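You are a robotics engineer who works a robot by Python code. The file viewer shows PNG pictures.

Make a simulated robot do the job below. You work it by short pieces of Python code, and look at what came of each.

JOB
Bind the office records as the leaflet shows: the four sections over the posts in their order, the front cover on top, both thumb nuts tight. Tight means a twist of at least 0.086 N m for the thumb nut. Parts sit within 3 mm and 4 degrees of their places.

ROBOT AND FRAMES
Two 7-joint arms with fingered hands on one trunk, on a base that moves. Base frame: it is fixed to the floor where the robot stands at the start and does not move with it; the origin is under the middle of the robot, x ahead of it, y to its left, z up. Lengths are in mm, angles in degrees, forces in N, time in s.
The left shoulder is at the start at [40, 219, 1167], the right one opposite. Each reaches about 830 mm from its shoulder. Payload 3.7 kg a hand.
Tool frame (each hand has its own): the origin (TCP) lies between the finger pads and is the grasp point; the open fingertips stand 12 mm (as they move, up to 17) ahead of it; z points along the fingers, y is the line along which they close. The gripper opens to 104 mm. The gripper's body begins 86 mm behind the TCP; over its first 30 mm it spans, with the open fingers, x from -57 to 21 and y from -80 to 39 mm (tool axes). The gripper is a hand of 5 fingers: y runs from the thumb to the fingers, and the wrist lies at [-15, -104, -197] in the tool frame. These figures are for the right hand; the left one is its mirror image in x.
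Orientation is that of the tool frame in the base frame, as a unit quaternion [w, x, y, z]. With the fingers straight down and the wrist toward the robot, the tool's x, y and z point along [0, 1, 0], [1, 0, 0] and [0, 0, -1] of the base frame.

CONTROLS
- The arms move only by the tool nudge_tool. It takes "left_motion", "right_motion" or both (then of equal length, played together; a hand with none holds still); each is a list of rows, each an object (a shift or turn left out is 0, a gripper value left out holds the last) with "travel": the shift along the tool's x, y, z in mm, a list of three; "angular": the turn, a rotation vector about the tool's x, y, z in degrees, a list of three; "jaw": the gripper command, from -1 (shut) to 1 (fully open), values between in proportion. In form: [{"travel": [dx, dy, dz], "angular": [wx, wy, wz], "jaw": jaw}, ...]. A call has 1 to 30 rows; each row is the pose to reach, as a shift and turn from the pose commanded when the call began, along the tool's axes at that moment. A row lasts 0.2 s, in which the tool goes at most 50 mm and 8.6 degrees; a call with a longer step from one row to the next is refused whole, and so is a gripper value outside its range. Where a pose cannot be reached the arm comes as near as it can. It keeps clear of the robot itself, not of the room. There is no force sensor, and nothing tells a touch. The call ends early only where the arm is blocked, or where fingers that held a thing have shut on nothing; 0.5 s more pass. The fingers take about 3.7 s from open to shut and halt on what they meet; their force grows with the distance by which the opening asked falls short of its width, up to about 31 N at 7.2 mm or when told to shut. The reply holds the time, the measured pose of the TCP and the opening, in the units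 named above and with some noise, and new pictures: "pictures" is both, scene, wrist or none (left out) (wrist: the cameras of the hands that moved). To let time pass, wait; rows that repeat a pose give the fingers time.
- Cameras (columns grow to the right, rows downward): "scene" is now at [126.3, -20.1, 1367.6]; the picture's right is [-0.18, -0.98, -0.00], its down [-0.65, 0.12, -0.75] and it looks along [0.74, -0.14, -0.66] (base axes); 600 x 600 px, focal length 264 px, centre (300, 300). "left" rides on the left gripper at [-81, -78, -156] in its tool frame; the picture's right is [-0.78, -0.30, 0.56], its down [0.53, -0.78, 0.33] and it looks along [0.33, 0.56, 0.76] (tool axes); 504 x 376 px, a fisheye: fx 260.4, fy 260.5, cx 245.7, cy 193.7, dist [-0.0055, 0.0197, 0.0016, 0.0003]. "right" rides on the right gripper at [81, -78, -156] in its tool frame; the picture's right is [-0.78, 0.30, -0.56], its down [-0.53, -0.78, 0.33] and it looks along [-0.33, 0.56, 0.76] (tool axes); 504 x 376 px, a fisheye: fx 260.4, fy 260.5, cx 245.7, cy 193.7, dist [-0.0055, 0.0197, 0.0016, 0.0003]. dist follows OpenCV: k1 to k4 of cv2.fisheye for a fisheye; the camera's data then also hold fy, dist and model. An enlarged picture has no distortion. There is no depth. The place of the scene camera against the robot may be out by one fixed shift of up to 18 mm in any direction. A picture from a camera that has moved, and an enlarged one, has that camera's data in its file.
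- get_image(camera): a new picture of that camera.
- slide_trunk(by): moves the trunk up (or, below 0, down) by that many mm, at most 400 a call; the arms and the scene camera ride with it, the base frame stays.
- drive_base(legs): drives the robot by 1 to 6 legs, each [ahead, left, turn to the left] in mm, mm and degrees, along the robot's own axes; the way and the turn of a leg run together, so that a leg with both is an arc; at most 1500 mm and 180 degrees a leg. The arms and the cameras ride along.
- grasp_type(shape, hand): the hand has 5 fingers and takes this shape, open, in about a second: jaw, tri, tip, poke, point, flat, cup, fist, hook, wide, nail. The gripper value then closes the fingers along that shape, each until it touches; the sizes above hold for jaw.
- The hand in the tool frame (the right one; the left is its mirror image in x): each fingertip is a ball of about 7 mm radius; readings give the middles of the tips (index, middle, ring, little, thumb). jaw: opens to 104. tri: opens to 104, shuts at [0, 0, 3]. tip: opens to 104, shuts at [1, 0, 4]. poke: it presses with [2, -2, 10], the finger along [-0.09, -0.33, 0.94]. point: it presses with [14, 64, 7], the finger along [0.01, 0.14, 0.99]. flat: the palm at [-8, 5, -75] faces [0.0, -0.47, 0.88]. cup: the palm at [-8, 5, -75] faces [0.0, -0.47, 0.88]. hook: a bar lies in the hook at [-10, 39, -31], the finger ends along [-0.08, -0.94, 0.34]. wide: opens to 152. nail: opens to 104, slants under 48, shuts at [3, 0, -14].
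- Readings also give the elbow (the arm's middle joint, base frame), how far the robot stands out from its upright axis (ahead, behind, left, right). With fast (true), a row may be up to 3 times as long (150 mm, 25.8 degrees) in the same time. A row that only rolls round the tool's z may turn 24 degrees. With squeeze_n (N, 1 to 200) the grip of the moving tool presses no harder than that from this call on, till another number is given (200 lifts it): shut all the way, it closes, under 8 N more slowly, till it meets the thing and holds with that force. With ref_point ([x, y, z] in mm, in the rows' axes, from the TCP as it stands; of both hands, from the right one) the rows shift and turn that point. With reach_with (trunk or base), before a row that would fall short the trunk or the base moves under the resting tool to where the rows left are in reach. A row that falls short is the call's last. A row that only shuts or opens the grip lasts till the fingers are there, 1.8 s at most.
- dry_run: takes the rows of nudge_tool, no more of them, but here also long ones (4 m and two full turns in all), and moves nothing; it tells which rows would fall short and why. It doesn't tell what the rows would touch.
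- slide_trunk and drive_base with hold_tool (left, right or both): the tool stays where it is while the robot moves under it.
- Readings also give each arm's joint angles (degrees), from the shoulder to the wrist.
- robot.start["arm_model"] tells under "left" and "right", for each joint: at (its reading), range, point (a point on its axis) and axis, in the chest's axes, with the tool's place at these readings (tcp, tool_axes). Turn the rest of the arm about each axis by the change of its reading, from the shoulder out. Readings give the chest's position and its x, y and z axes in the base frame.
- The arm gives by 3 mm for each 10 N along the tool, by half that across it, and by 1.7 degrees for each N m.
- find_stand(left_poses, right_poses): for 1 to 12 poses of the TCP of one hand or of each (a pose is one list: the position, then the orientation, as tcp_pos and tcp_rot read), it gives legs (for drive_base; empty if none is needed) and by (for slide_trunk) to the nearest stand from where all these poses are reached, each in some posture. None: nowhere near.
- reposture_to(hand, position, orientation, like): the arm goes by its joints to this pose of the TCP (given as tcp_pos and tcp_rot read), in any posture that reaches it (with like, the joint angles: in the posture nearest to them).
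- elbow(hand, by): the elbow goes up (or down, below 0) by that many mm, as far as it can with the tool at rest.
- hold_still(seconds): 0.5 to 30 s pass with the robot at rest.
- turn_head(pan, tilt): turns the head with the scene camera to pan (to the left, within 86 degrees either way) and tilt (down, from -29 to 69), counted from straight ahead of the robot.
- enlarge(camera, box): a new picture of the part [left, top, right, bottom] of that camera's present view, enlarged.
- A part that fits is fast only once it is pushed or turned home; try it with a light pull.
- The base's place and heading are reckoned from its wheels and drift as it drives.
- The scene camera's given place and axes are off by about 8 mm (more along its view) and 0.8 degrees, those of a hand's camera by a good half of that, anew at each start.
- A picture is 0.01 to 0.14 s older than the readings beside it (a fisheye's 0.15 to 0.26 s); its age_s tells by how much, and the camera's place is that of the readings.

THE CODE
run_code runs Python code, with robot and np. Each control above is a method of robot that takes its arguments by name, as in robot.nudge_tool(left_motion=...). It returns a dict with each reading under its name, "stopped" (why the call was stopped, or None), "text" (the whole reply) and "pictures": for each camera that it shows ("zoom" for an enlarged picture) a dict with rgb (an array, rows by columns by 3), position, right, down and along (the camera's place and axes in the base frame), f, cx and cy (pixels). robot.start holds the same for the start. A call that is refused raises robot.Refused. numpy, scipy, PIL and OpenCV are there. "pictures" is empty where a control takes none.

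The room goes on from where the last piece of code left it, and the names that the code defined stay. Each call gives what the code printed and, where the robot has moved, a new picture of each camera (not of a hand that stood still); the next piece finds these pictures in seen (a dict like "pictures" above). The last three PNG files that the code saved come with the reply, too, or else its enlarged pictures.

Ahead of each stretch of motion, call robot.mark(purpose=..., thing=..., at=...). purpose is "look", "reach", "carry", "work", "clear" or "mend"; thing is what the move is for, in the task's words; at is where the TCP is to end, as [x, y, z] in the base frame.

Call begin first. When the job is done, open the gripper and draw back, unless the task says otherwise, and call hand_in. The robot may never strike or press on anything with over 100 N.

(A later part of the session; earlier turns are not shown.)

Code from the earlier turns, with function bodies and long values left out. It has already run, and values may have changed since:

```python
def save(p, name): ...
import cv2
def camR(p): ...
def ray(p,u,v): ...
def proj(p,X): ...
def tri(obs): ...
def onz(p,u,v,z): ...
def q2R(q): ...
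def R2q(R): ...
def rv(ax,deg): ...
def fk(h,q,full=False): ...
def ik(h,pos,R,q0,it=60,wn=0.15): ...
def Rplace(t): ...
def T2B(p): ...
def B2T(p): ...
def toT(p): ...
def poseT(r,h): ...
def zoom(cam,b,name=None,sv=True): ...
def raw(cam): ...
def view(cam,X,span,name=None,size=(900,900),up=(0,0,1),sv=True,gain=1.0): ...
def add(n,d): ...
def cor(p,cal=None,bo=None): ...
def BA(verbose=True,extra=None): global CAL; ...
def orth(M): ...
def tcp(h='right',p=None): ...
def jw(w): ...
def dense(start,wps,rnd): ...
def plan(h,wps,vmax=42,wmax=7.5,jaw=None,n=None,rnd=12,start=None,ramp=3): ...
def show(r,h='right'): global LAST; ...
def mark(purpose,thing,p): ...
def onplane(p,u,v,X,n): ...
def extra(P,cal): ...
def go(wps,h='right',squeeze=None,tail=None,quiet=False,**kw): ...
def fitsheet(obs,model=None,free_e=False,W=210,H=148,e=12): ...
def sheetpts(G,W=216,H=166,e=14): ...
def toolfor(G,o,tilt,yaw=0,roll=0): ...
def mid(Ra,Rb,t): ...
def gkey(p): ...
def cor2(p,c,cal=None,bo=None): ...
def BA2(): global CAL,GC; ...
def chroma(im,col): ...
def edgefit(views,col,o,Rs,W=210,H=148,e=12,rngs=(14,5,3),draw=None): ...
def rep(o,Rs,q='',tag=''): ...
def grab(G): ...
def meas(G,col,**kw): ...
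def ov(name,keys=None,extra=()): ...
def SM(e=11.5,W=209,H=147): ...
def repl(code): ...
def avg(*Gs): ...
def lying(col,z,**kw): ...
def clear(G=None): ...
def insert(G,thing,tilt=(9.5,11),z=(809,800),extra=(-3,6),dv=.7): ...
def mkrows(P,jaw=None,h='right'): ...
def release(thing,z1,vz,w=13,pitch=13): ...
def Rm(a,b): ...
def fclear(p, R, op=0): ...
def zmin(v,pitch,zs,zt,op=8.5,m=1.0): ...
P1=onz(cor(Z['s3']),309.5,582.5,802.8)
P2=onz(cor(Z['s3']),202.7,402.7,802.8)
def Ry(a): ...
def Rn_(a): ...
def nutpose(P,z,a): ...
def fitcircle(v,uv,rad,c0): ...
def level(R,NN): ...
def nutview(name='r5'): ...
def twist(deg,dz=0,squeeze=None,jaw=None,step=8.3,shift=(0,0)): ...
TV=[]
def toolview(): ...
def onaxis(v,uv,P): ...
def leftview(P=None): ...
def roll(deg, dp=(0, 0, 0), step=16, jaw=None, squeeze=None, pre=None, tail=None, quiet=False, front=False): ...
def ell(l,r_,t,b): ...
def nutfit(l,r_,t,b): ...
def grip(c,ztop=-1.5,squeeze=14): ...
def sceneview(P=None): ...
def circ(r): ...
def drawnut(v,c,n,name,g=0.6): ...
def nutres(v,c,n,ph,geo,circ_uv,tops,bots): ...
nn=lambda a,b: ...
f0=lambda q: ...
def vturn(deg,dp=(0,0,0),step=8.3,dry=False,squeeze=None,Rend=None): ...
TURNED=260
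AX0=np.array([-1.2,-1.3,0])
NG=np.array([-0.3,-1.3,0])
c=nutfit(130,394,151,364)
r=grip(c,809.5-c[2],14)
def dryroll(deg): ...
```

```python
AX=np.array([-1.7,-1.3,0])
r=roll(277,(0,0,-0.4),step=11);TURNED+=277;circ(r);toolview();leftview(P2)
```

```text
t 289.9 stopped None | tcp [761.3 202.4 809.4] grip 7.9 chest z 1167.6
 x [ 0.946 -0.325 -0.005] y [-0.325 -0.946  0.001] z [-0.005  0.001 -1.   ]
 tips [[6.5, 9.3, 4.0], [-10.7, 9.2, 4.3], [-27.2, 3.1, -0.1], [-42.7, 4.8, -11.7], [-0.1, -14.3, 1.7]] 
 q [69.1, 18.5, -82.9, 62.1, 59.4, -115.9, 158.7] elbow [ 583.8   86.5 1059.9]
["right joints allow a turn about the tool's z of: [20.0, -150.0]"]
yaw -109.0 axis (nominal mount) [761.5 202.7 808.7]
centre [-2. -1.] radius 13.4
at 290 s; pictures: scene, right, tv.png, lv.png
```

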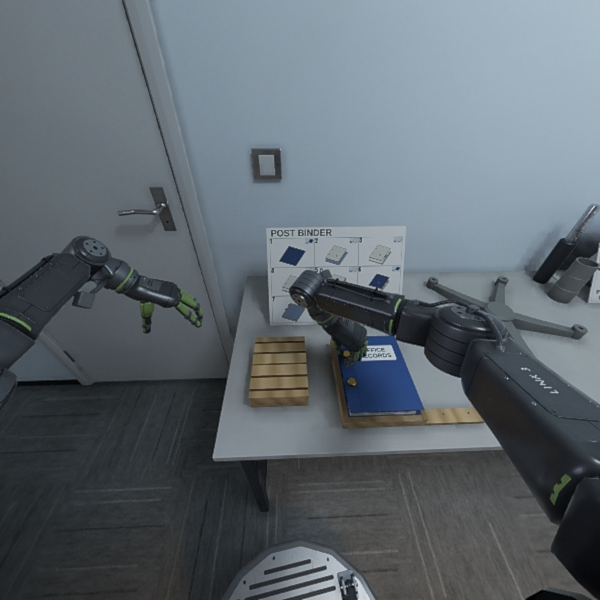

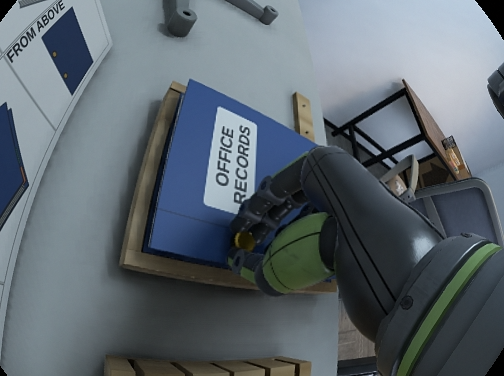

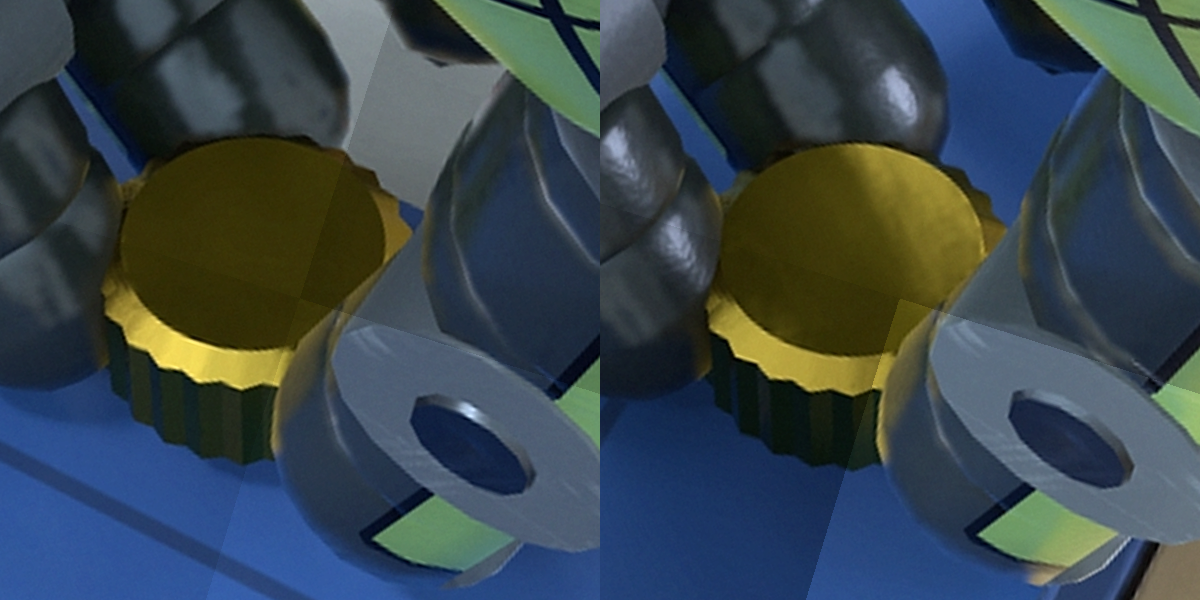

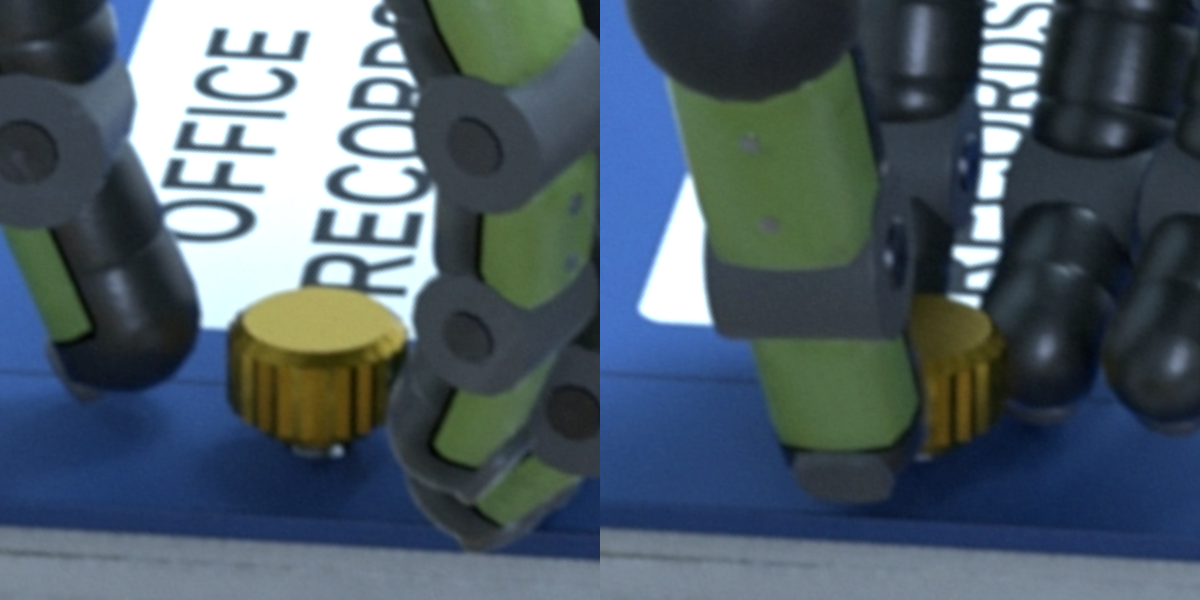

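```python
def autofit(v,z):
    im=v['rgb'].astype(float);m=(im[...,0]>1.25*im[...,2]+4)&(im[...,0]>0.92*im[...,1])
    m=cv2.morphologyEx(m.astype('u1'),cv2.MORPH_OPEN,np.ones((5,5),'u1'))
    k,lab,st,_=cv2.connectedComponentsWithStats(m);i=1+np.argmax(st[1:,4]);x,y,w,h,a=st[i]
    cx,cy=x+w/2,y+112;print('box',x,y,w,h,'centre',cx,cy)
    assert 295<w<335
    return onz(cor(v),cx,cy,z)
print(autofit(TV[-3],811.3))
def ztop(): return 811.3-(TURNED-260)/360*0.8
def cycle(deg=277,sq=14):
    global AX,TURNED
    AX=AX0.copy();p,R=tcp();yaw=np.degrees(np.arctan2(R[1,1],R[0,1]))
    r=roll(-(168-yaw),(0,0,0.6),front=True,pre=[jw(30)]);assert not r['stopped']
    toolview();leftview(P2);c=autofit(TV[-1],ztop());p,R=tcp();print(c,R.T@(c-p));assert np.linalg.norm((R.T@(c-p)-NG)[:2])<4
    r=grip(c,max(808.5,ztop()-1.8)-c[2],sq);a=circ(r);toolview();assert np.linalg.norm(a-AX0)<3
    if deg:
        AX=(2*a+AX0)/3
        r=roll(deg,(0,0,-0.4),step=11);TURNED+=deg;circ(r);toolview();print('turned',TURNED)
cycle()
```

```text
box 103 143 320 262 centre 263.0 255
[763.  202.5 811.3]
t 295.6 stopped None | tcp [762.  203.2 811.8] grip 29.6 chest z 1167.0
 x [-0.207 -0.978 -0.011] y [-0.978  0.207  0.004] z [-0.001  0.011 -1.   ]
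 tips [[6.1, 22.8, 4.4], [-11.1, 23.0, 4.3], [-26.8, 23.0, 0.0], [-41.3, 25.2, -12.1], [-0.4, -22.6, 3.3]] 
 q [77.7, 15.9, -100.8, 30.1, 117.1, -103.6, -146.6] elbow [ 596.3  105.7 1096.8]
["right joints allow a turn about the tool's z of: [110.0, -30.0]"]
yaw 168.1 axis (nominal mount) [762.3 202.6 811.1]
box 67 179 318 261 centre 226.0 291
[761.8 202.3 810.7] [1.  0.  1.1]
t 297.7 stopped None | tcp [760.5 202.3 809. ] grip 8.1 chest z 1167.0
 x [-0.209 -0.978 -0.006] y [-0.978  0.209  0.006] z [-0.005  0.007 -1.   ]
 tips [[5.5, 9.7, 4.8], [-11.3, 7.3, 4.2], [-27.3, 3.6, 0.6], [-42.3, 4.5, -12.3], [0.9, -16.6, 3.0]] 
 q [77.3, 15.9, -100.8, 30.1, 117.0, -103.4, -146.6] elbow [ 598.9  100.8 1093.5]
["right joints allow a turn about the tool's z of: [110.0, -30.0]"]
centre [-1.3 -2.7] radius 14.1
t 304.3 stopped None | tcp [761.1 199.9 808.1] grip 7.8 chest z 1164.7
 x [ 0.948 -0.317 -0.01 ] y [-0.317 -0.948 -0.001] z [-0.01   0.004 -1.   ]
 tips [[5.4, 8.7, 3.5], [-11.3, 7.3, 4.2], [-27.3, 3.6, 0.6], [-42.3, 4.5, -12.3], [-0.2, -16.1, 2.3]] 
 q [69.2, 18.6, -83.0, 61.7, 59.5, -115.5, 157.7] elbow [ 584.3   86.6 1059.2]
["right joints allow a turn about the tool's z of: [20.0, -150.0]"]
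yaw -108.5 axis (nominal mount) [762.  201.  807.4]
centre [-2.1 -2.6] radius 13.6
turned 814
at 304 s; pictures: scene, lv.png, tv.png
```

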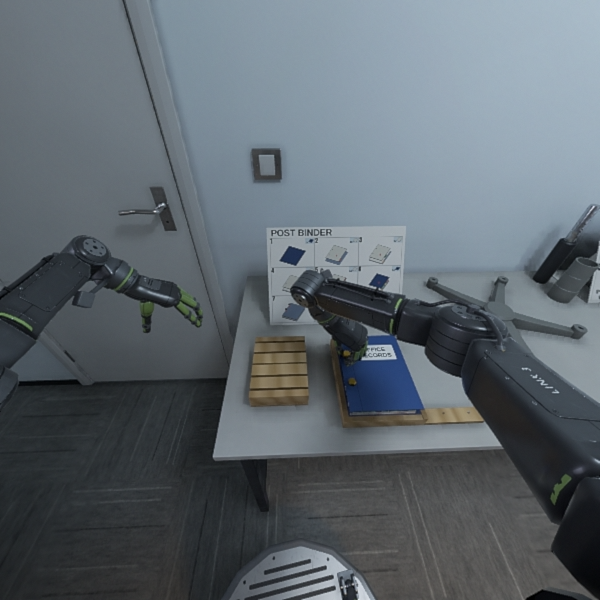

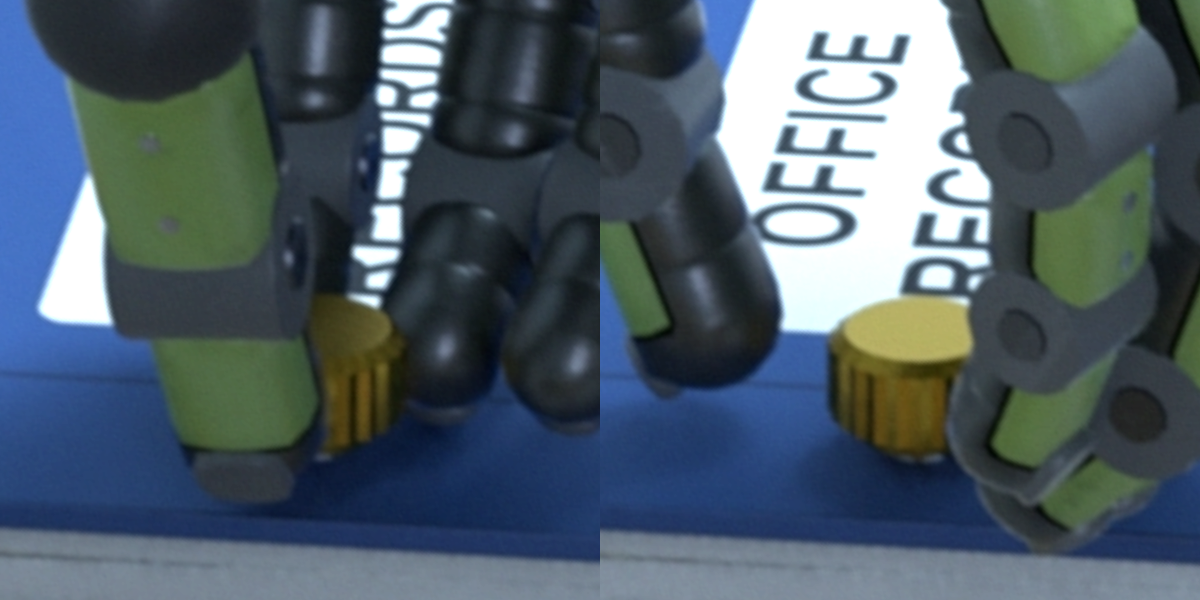

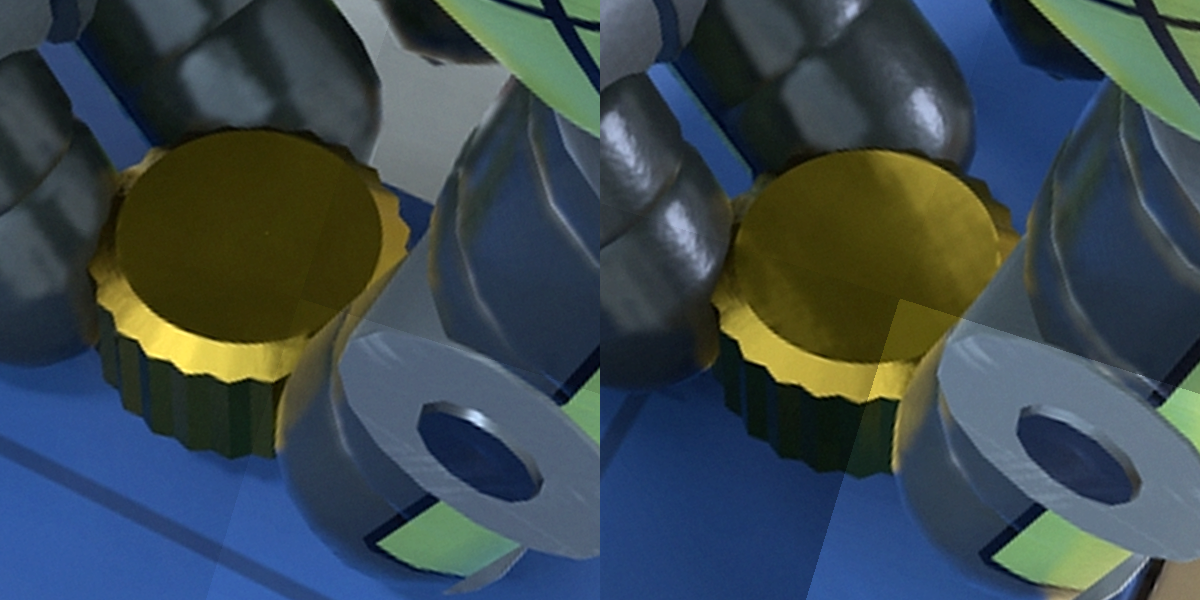

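```python
def cycle(deg=277,sq=14):
    global AX,TURNED
    AX=AX0.copy();p,R=tcp();yaw=np.degrees(np.arctan2(R[1,1],R[0,1]))
    r=roll(-(168-yaw),(0,0,0.3),front=True,pre=[jw(30)]);assert not r['stopped']
    toolview();leftview(P2);c=autofit(TV[-1],ztop());p,R=tcp();print(c,R.T@(c-p));assert np.linalg.norm((R.T@(c-p)-NG)[:2])<4
    zt=max(808.5,ztop()-1.8)-c[2];q=c-R@[NG[0],NG[1],zt];d=0.6*(q-p)
    rows=mkrows([(p+d,R)],jw(24));rows.append(dict(rows[0],jaw=-1))
    if np.linalg.norm(d)<0.7: rows=[{'jaw':-1}]
    r=robot.nudge_tool(right_motion=rows,squeeze_n=sq);show(r)
    a=circ(r);toolview();assert np.linalg.norm(a-AX0)<3
    if deg:
        AX=(a+AX0)/2
        r=roll(deg,(0,0,-0.4),step=11);TURNED+=deg;circ(r);toolview();print('turned',TURNED)
cycle()
```

```text
t 310.8 stopped None | tcp [761.5 200.2 809.1] grip 31.1 chest z 1166.1
 x [-0.214 -0.977 -0.003] y [-0.977  0.214  0.002] z [-0.001  0.003 -1.   ]
 tips [[5.9, 21.9, 4.3], [-10.8, 22.2, 3.3], [-26.9, 21.9, -0.1], [-41.8, 23.8, -11.9], [-0.9, -24.4, 3.6]] 
 q [77.4, 16.3, -101.2, 30.5, 117.1, -103.0, -146.4] elbow [ 600.2  100.5 1098.7]
["right joints allow a turn about the tool's z of: [110.0, -30.0]"]
yaw 167.6 axis (nominal mount) [761.8 199.5 808.4]
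box 104 120 319 259 centre 263.5 232
[761.8 202.6 810.1] [-2.4  0.2 -1. ]
t 312.1 stopped None | tcp [763.  199.3 807. ] grip 18.9 chest z 1166.9
 x [-0.216 -0.976 -0.002] y [-0.976  0.216 -0.002] z [ 0.002  0.002 -1.   ]
 tips [[6.1, 11.3, 2.1], [-10.7, 14.6, 1.2], [-27.1, 13.4, -0.1], [-42.6, 15.0, -12.2], [1.1, -12.5, 0.7]] 
 q [77.3, 16.3, -101.1, 30.4, 117.0, -102.7, -146.2] elbow [ 596.2  102.3 1095.6]
["right joints allow a turn about the tool's z of: [110.0, -30.0]"]
centre [-4.6  1.1] radius 14.8
Traceback (most recent call last):
  File "code147", line 15, in <module>
    cycle()
    ~~~~~^^
  File "code147", line 11, in cycle
    a=circ(r);toolview();assert np.linalg.norm(a-AX0)<3
                                ^^^^^^^^^^^^^^^^^^^^^^^
AssertionError
at 312 s; pictures: scene, right, lv.png, tv.png
```

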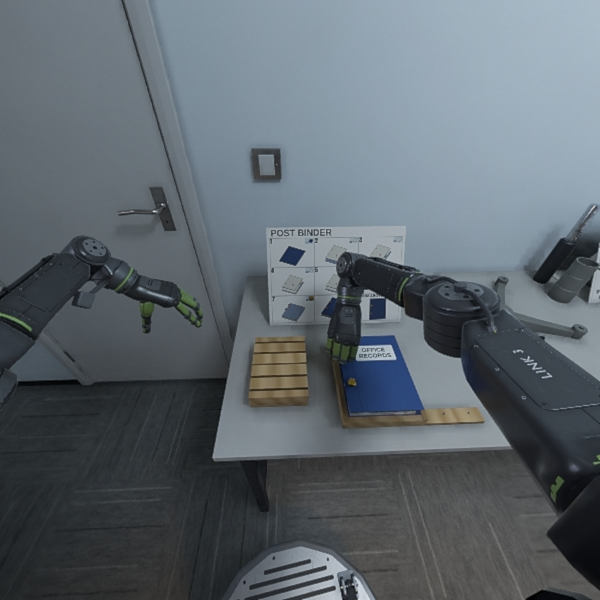

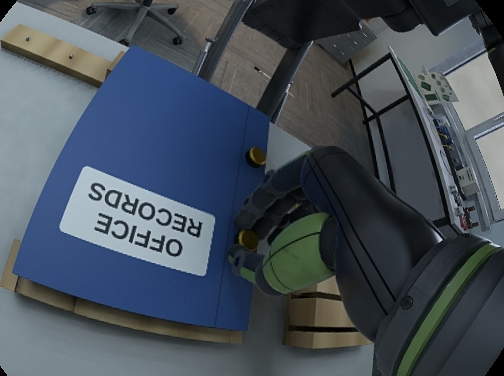

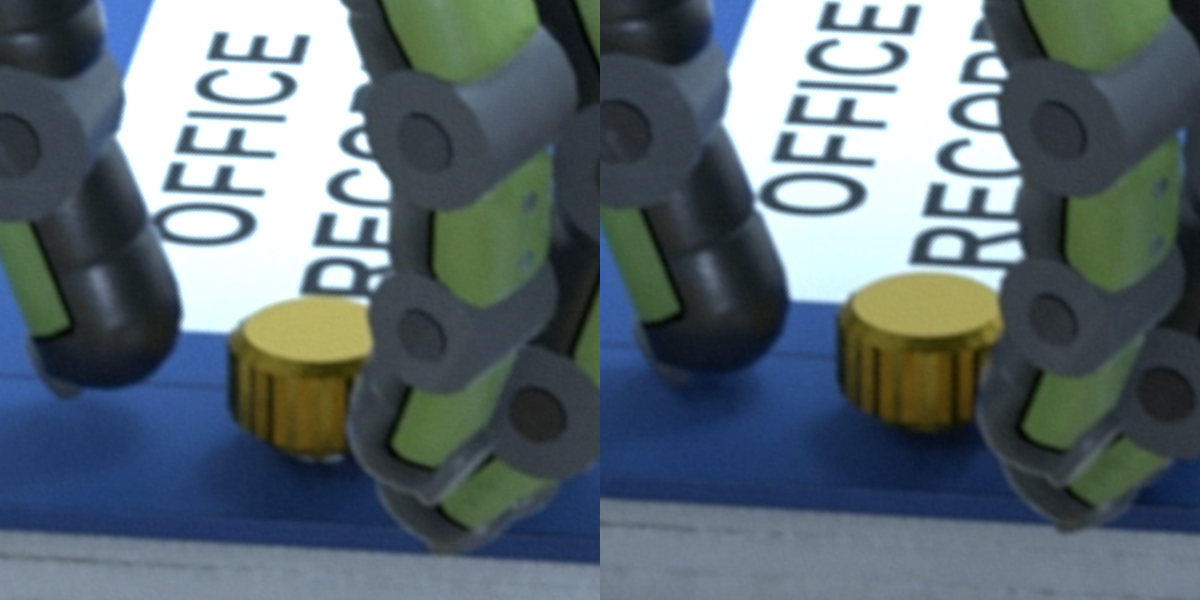

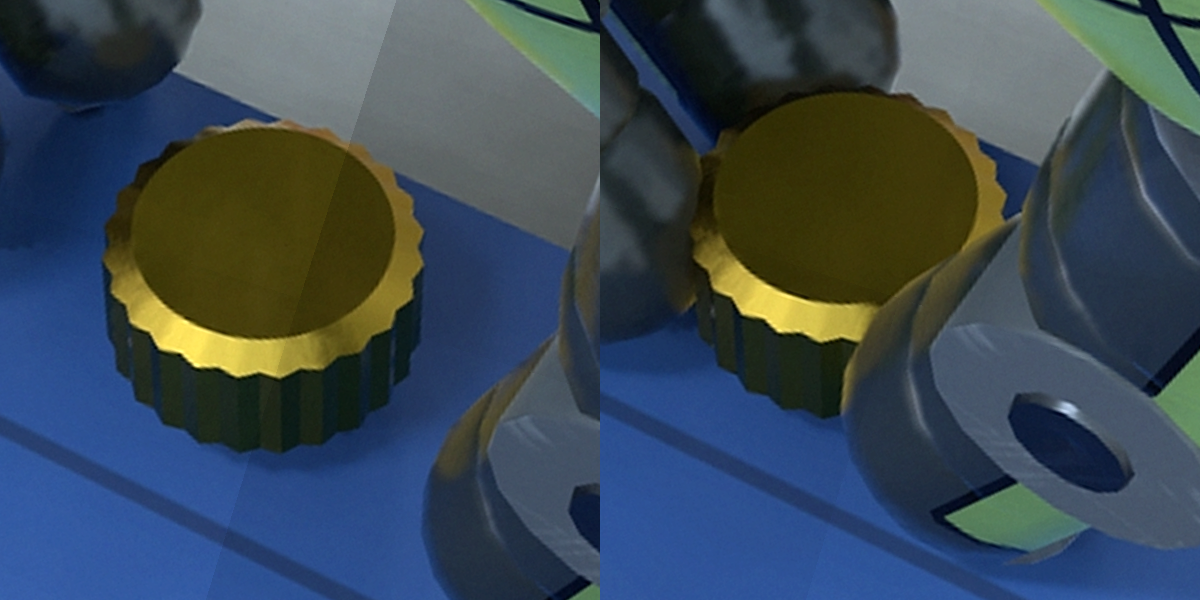

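```python
p,R=tcp()
rows=mkrows([(p+R@[-2.2,1.8,0]+[0,0,1.6],R)],-1)*2
r=robot.nudge_tool(right_motion=rows);show(r);a=circ(r);toolview()
```

```text
t 312.9 stopped None | tcp [761.3 199.8 808.1] grip 17.1 chest z 1166.8
 x [-0.218 -0.976 -0.001] y [-0.976  0.218 -0.001] z [ 0.002  0.001 -1.   ]
 tips [[6.1, 11.3, 2.1], [-10.7, 12.8, 1.1], [-27.5, 11.0, -0.4], [-41.9, 14.1, -12.5], [1.4, -13.0, 2.2]] 
 q [77.5, 16.6, -100.9, 31.6, 116.9, -102.5, -145.3] elbow [ 600.7   97.1 1098.3]
["right joints allow a turn about the tool's z of: [110.0, -30.0]"]
centre [-3.3  0.5] radius 14.3
at 313 s; pictures: scene, tv.png
```

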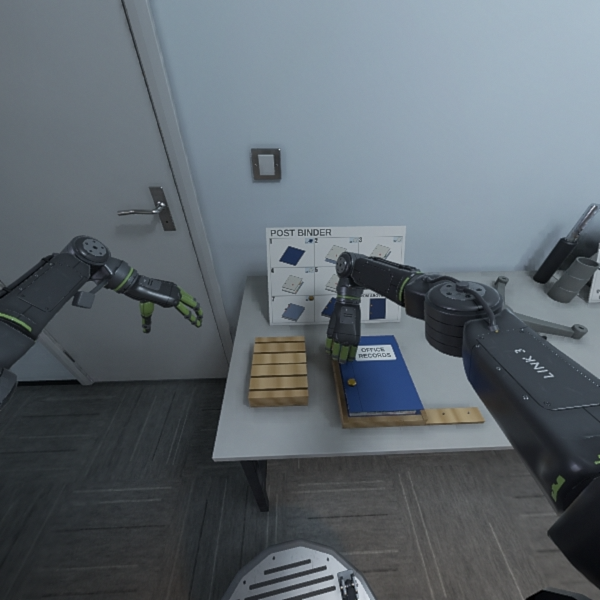

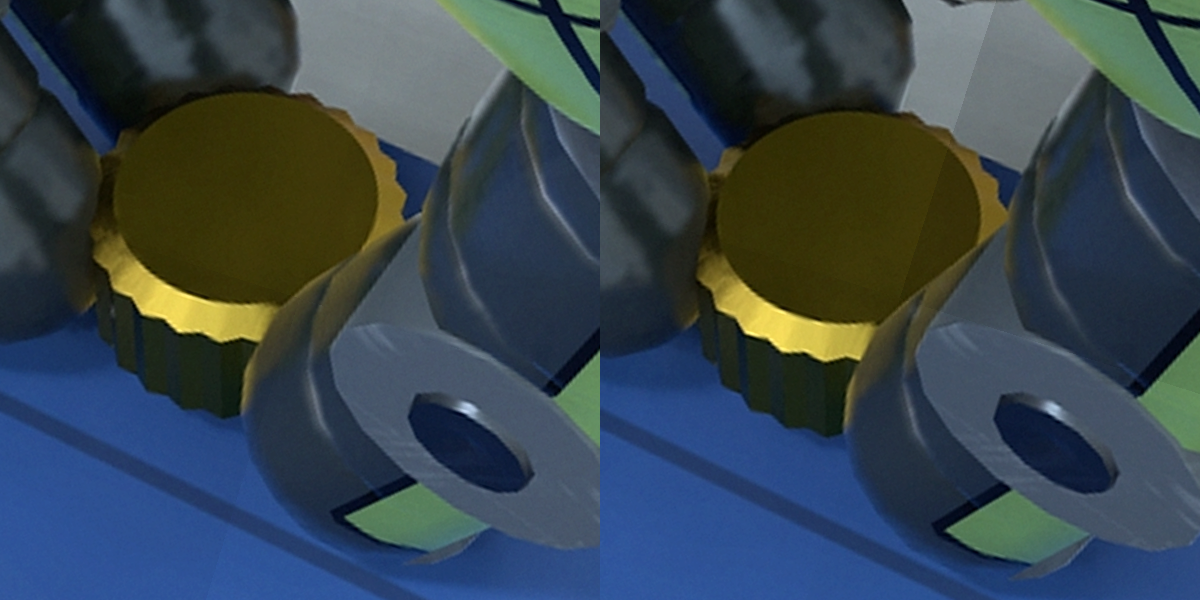

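```python
AX=np.array([-2.6,0.2,0])
r=roll(277,(0,0.5,0.6),step=11,front=True);TURNED+=277;circ(r);toolview();print('turned',TURNED);leftview(P2)
```

```text
t 319.0 stopped None | tcp [763.1 200.9 811.7] grip 6.5 chest z 1166.6
 x [ 0.94 -0.34  0.01] y [-0.34  -0.94   0.002] z [ 0.009 -0.005 -1.   ]
 tips [[5.9, 9.1, 2.4], [-11.2, 12.3, 5.3], [-26.6, 6.2, -0.9], [-43.2, 6.8, -10.9], [8.8, -1.9, -0.3]] 
 q [69.9, 18.3, -83.5, 61.9, 60.1, -115.9, 160.0] elbow [ 587.9   87.5 1065.3]
["right joints allow a turn about the tool's z of: [20.0, -150.0]"]
yaw -109.9 axis (nominal mount) [762.  200.2 811. ]
centre [-4.6  0.5] radius 13.6
turned 1091
at 319 s; pictures: scene, right, tv.png, lv.png
```

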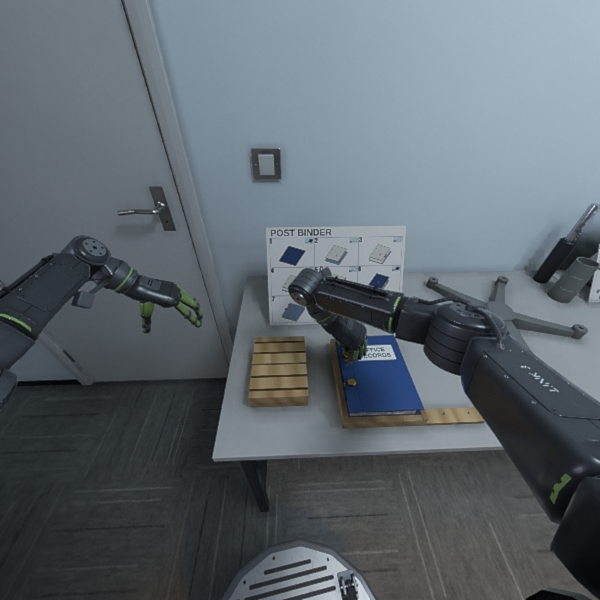

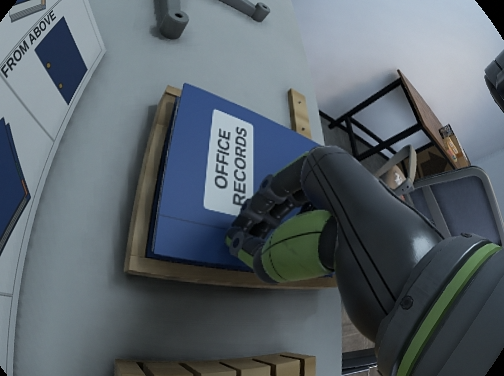

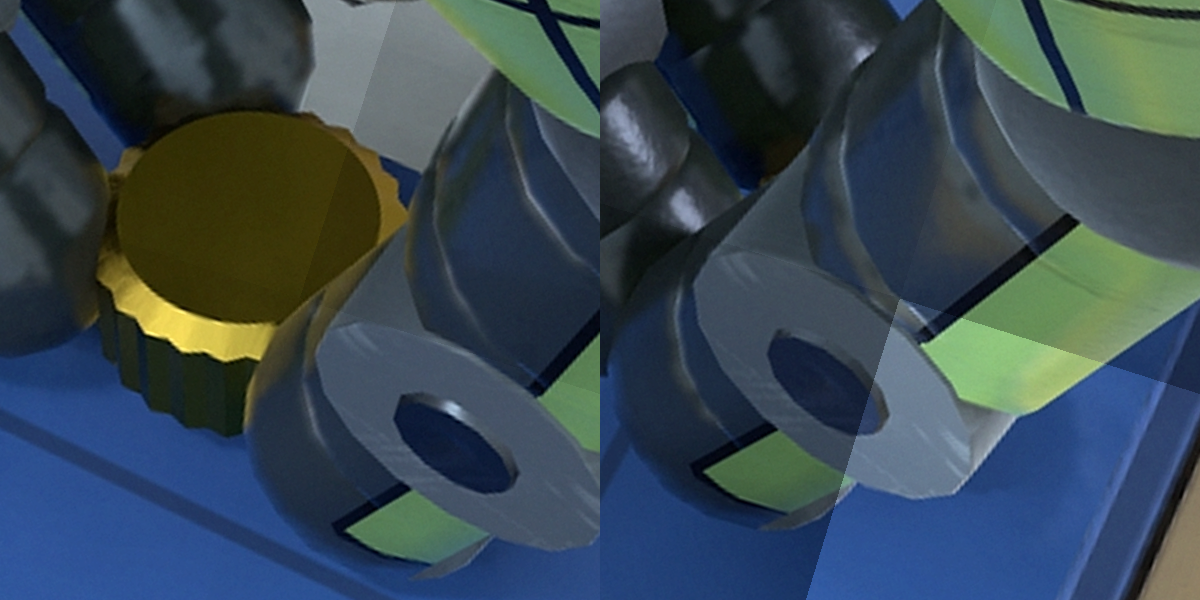

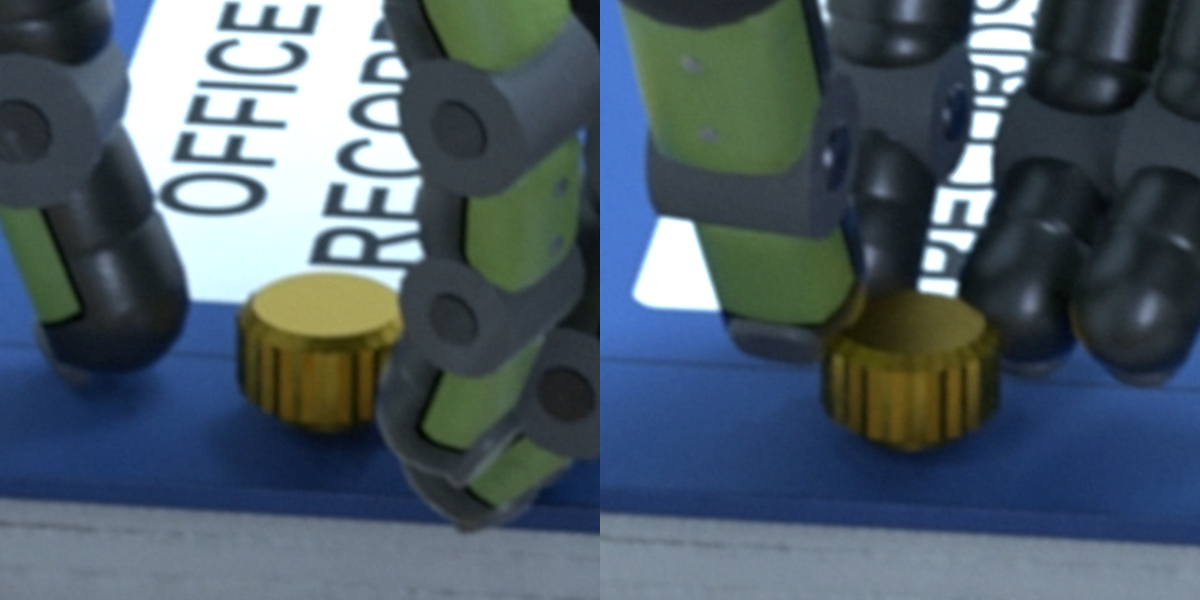

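```python
AX=AX0.copy()
r=roll(-135,(-0.8,0.8,-1.2),front=False,pre=[jw(30)])
r=robot.hold_still(seconds=0.5);show(r)
toolview();leftview(P2)
v=view('left',(P1+P2)/2+[0,0,3],130,'lb',gain=1.6,size=(1300,500))
```

```text
t 322.6 stopped None | tcp [760.3 205.2 808. ] grip 30.5 chest z 1166.6
 x [-0.431  0.903  0.003] y [ 0.903  0.431 -0.001] z [-0.002  0.002 -1.   ]
 tips [[6.2, 22.2, 4.6], [-9.9, 22.1, 3.7], [-27.0, 22.4, 0.8], [-43.3, 25.3, -12.2], [-0.6, -23.7, 2.5]] 
 q [83.6, 51.6, -112.1, 102.6, 44.3, -38.5, 59.6] elbow [ 529.9  -78.1 1136. ]
["right joints allow a turn about the tool's z of: [150.0, -20.0]"]
yaw 25.5 axis (nominal mount) [759.7 205.6 807.3]
t 323.2 stopped None | tcp [760.4 205.5 808. ] grip 30.5 chest z 1166.6
 x [-0.431  0.902  0.002] y [ 0.902  0.431 -0.002] z [-0.003  0.001 -1.   ]
 tips [[6.2, 22.2, 4.6], [-9.9, 22.1, 3.7], [-27.0, 22.4, 0.8], [-43.3, 25.3, -12.2], [-0.6, -23.7, 2.5]] 
 q [83.7, 51.4, -112.2, 102.5, 44.4, -38.6, 59.4] elbow [ 530.9  -79.3 1136.2]
at 323 s; pictures: scene, right, tv.png, lv.png, lb.png
```

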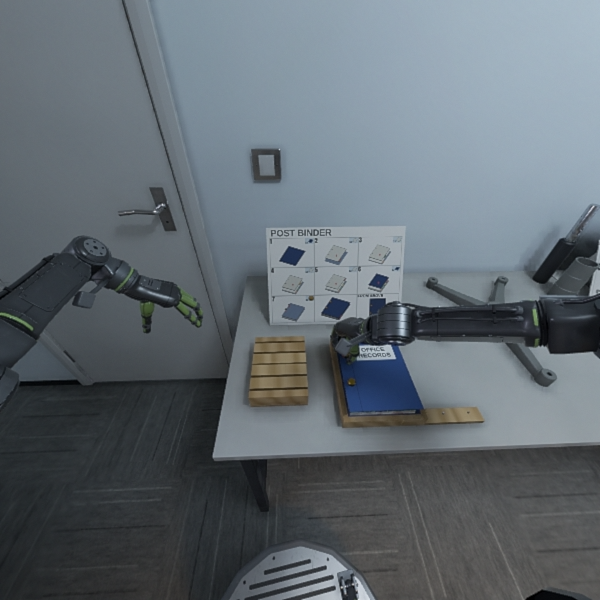

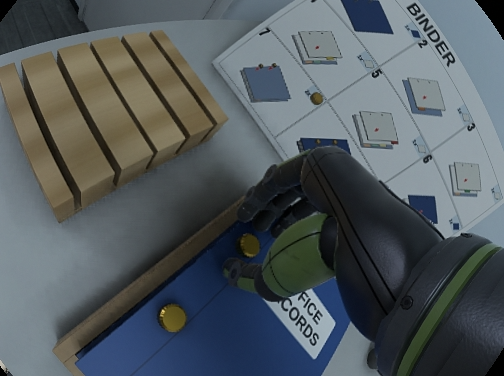

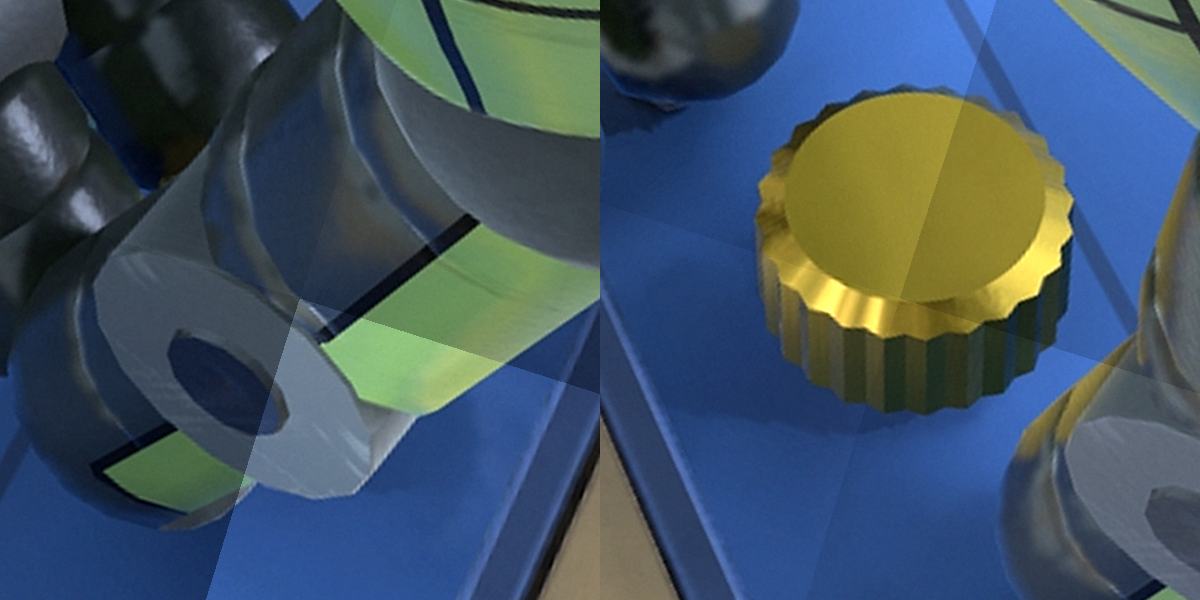

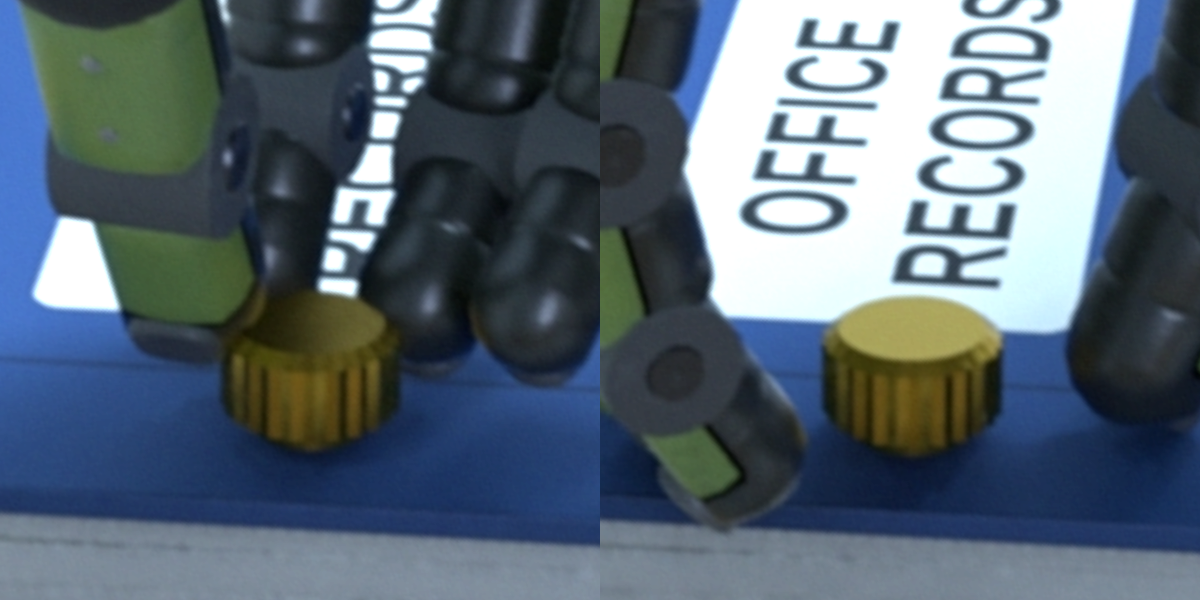

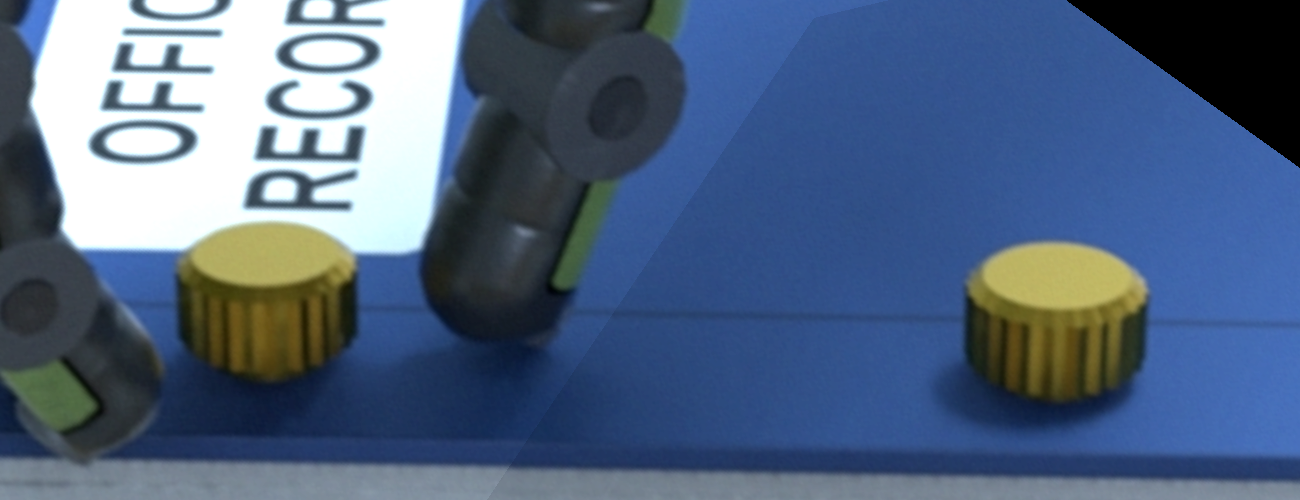

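```python
c=nutfit(186,445,93,300)
p,R=tcp();c2=onz(cor(TV[-1]),315.5,196.5,809.8);print(c2,R.T@(c2-p))
NG=np.array([0.,-1.4,0])
r=grip(c2,808.6-c2[2],15);a=circ(r);toolview()
```

```text
[762.6 199.8 809.5] [-6.1 -0.5 -1.5] tilt [0.3 0.2] 0.0
[762.2 199.9 809.8] [-5.8 -0.7 -1.8]
t 325.8 stopped None | tcp [764.3 199.9 808.9] grip 8.0 chest z 1166.6
 x [-0.43   0.903  0.003] y [ 0.903  0.431 -0.001] z [-0.002  0.003 -1.   ]
 tips [[6.6, 9.8, 4.1], [-11.8, 6.7, 4.0], [-26.5, 2.7, 0.5], [-42.8, 5.4, -13.0], [-0.1, -17.0, 3.2]] 
 q [84.0, 51.6, -112.4, 101.6, 45.8, -37.8, 58.0] elbow [ 531.   -79.  1138.8]
["right joints allow a turn about the tool's z of: [160.0, -10.0]"]
centre [-0.8 -2.6] radius 14.4
at 326 s; pictures: scene, right, tv.png
```

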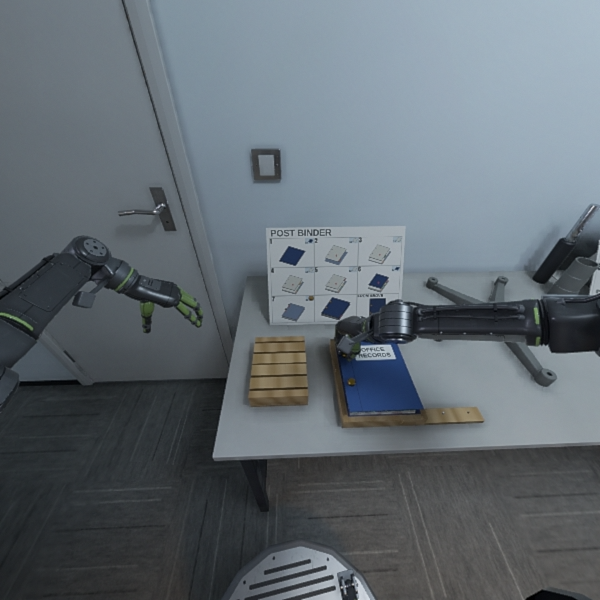

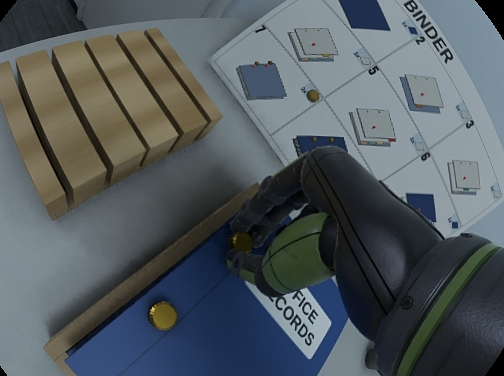

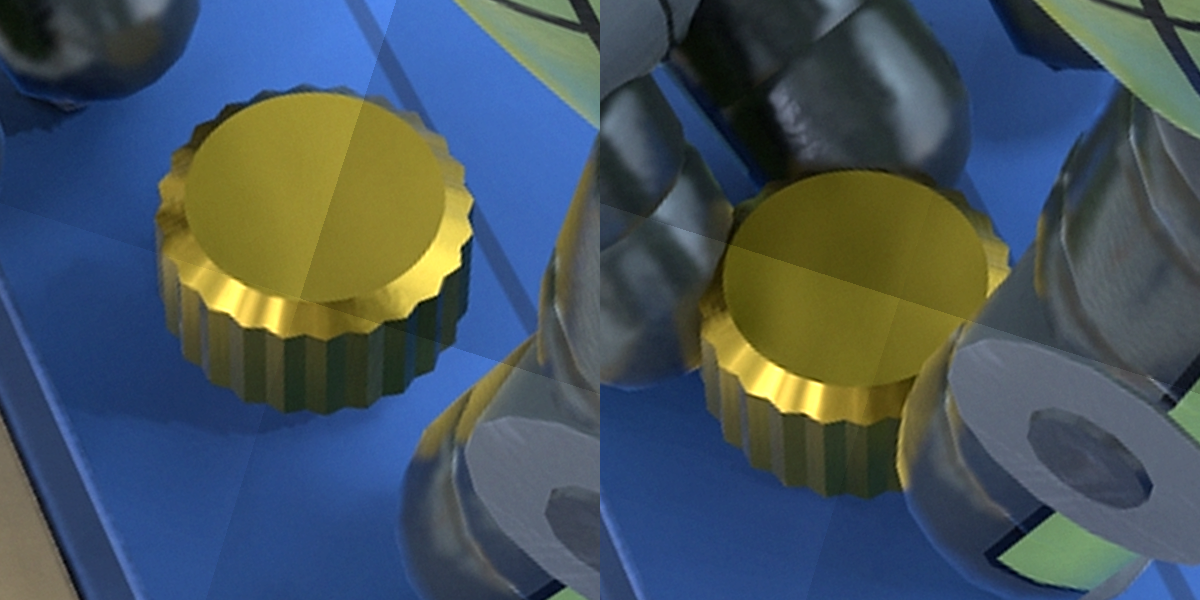

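```python
AX=np.array([-0.8,-2.2,0])
r=roll(23,(0,0,-0.2),step=8);circ(r);toolview()
```

```text
t 327.2 stopped None | tcp [763.2 201.1 808. ] grip 9.6 chest z 1166.6
 x [-0.049  0.999 -0.002] y [ 0.999  0.049 -0.005] z [-0.005 -0.002 -1.   ]
 tips [[7.1, 9.2, 3.9], [-12.6, 7.4, 3.6], [-26.5, 2.7, 0.5], [-42.8, 5.4, -13.0], [-0.9, -15.0, 1.9]] 
 q [78.7, 48.2, -105.7, 104.4, 36.1, -58.3, 83.5] elbow [ 538.4  -63.6 1117.4]
["right joints allow a turn about the tool's z of: [130.0, -40.0]"]
yaw 2.8 axis (nominal mount) [761.8 202.  807.3]
centre [-1.9 -1.3] radius 13.8
at 327 s; pictures: scene, right, tv.png
```

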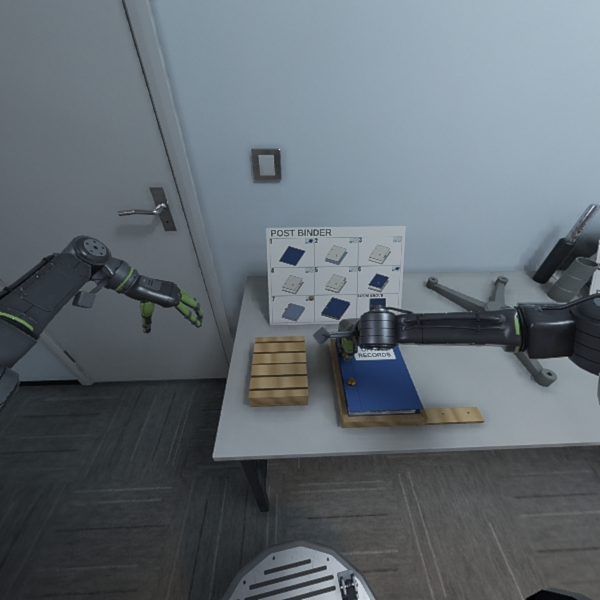

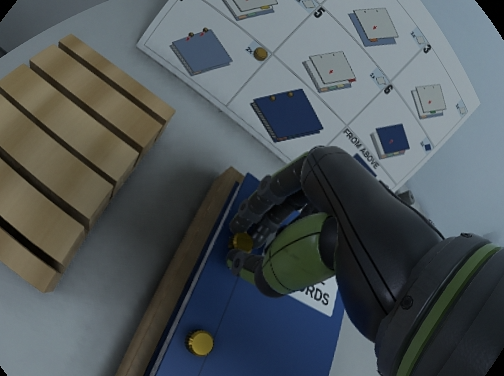

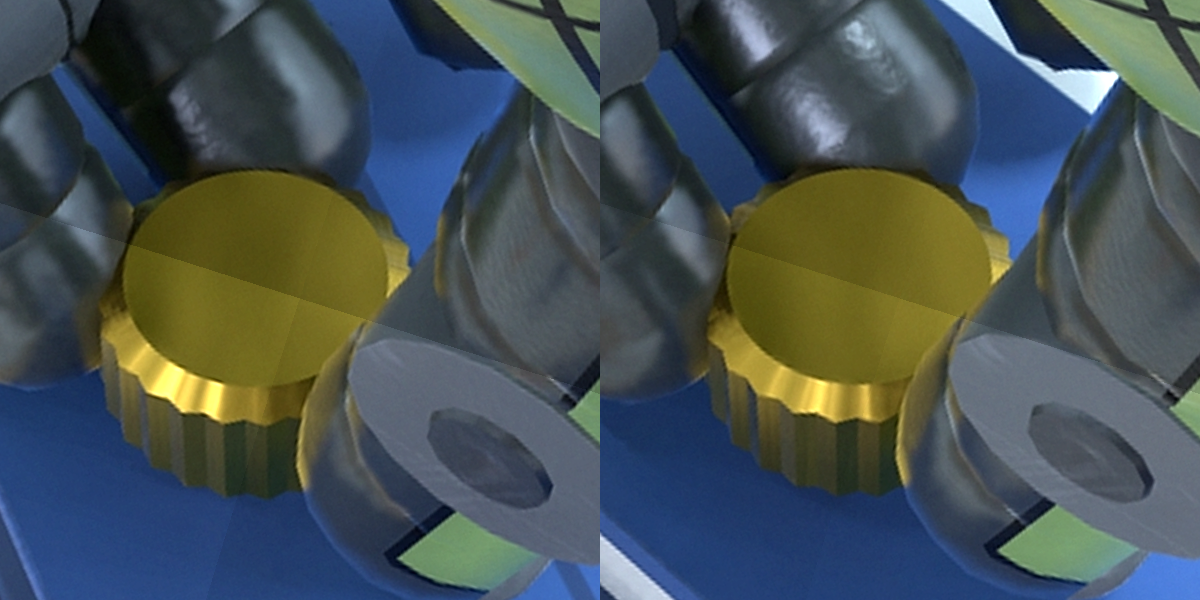

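```python
AX=np.array([-1.2,-1.8,0])
r=roll(112,(0,0,0),step=11);circ(r);toolview();leftview(P2)
TURNED=830+135
```

```text
t 330.8 stopped None | tcp [760.8 201.8 809.3] grip 8.4 chest z 1166.3
 x [ 0.943 -0.333 -0.01 ] y [-0.333 -0.943 -0.005] z [-0.008  0.008 -1.   ]
 tips [[7.3, 10.1, 3.9], [-11.7, 8.2, 3.9], [-26.5, 2.7, 0.5], [-42.8, 5.4, -13.0], [1.4, -14.7, 2.1]] 
 q [69.7, 18.3, -83.6, 61.2, 60.6, -115.4, 158.6] elbow [ 582.9   89.2 1061.9]
["right joints allow a turn about the tool's z of: [20.0, -150.0]"]
yaw -109.5 axis (nominal mount) [761.7 202.5 808.6]
centre [-1.2 -1. ] radius 14.0
at 331 s; pictures: scene, right, tv.png, lv.png
```

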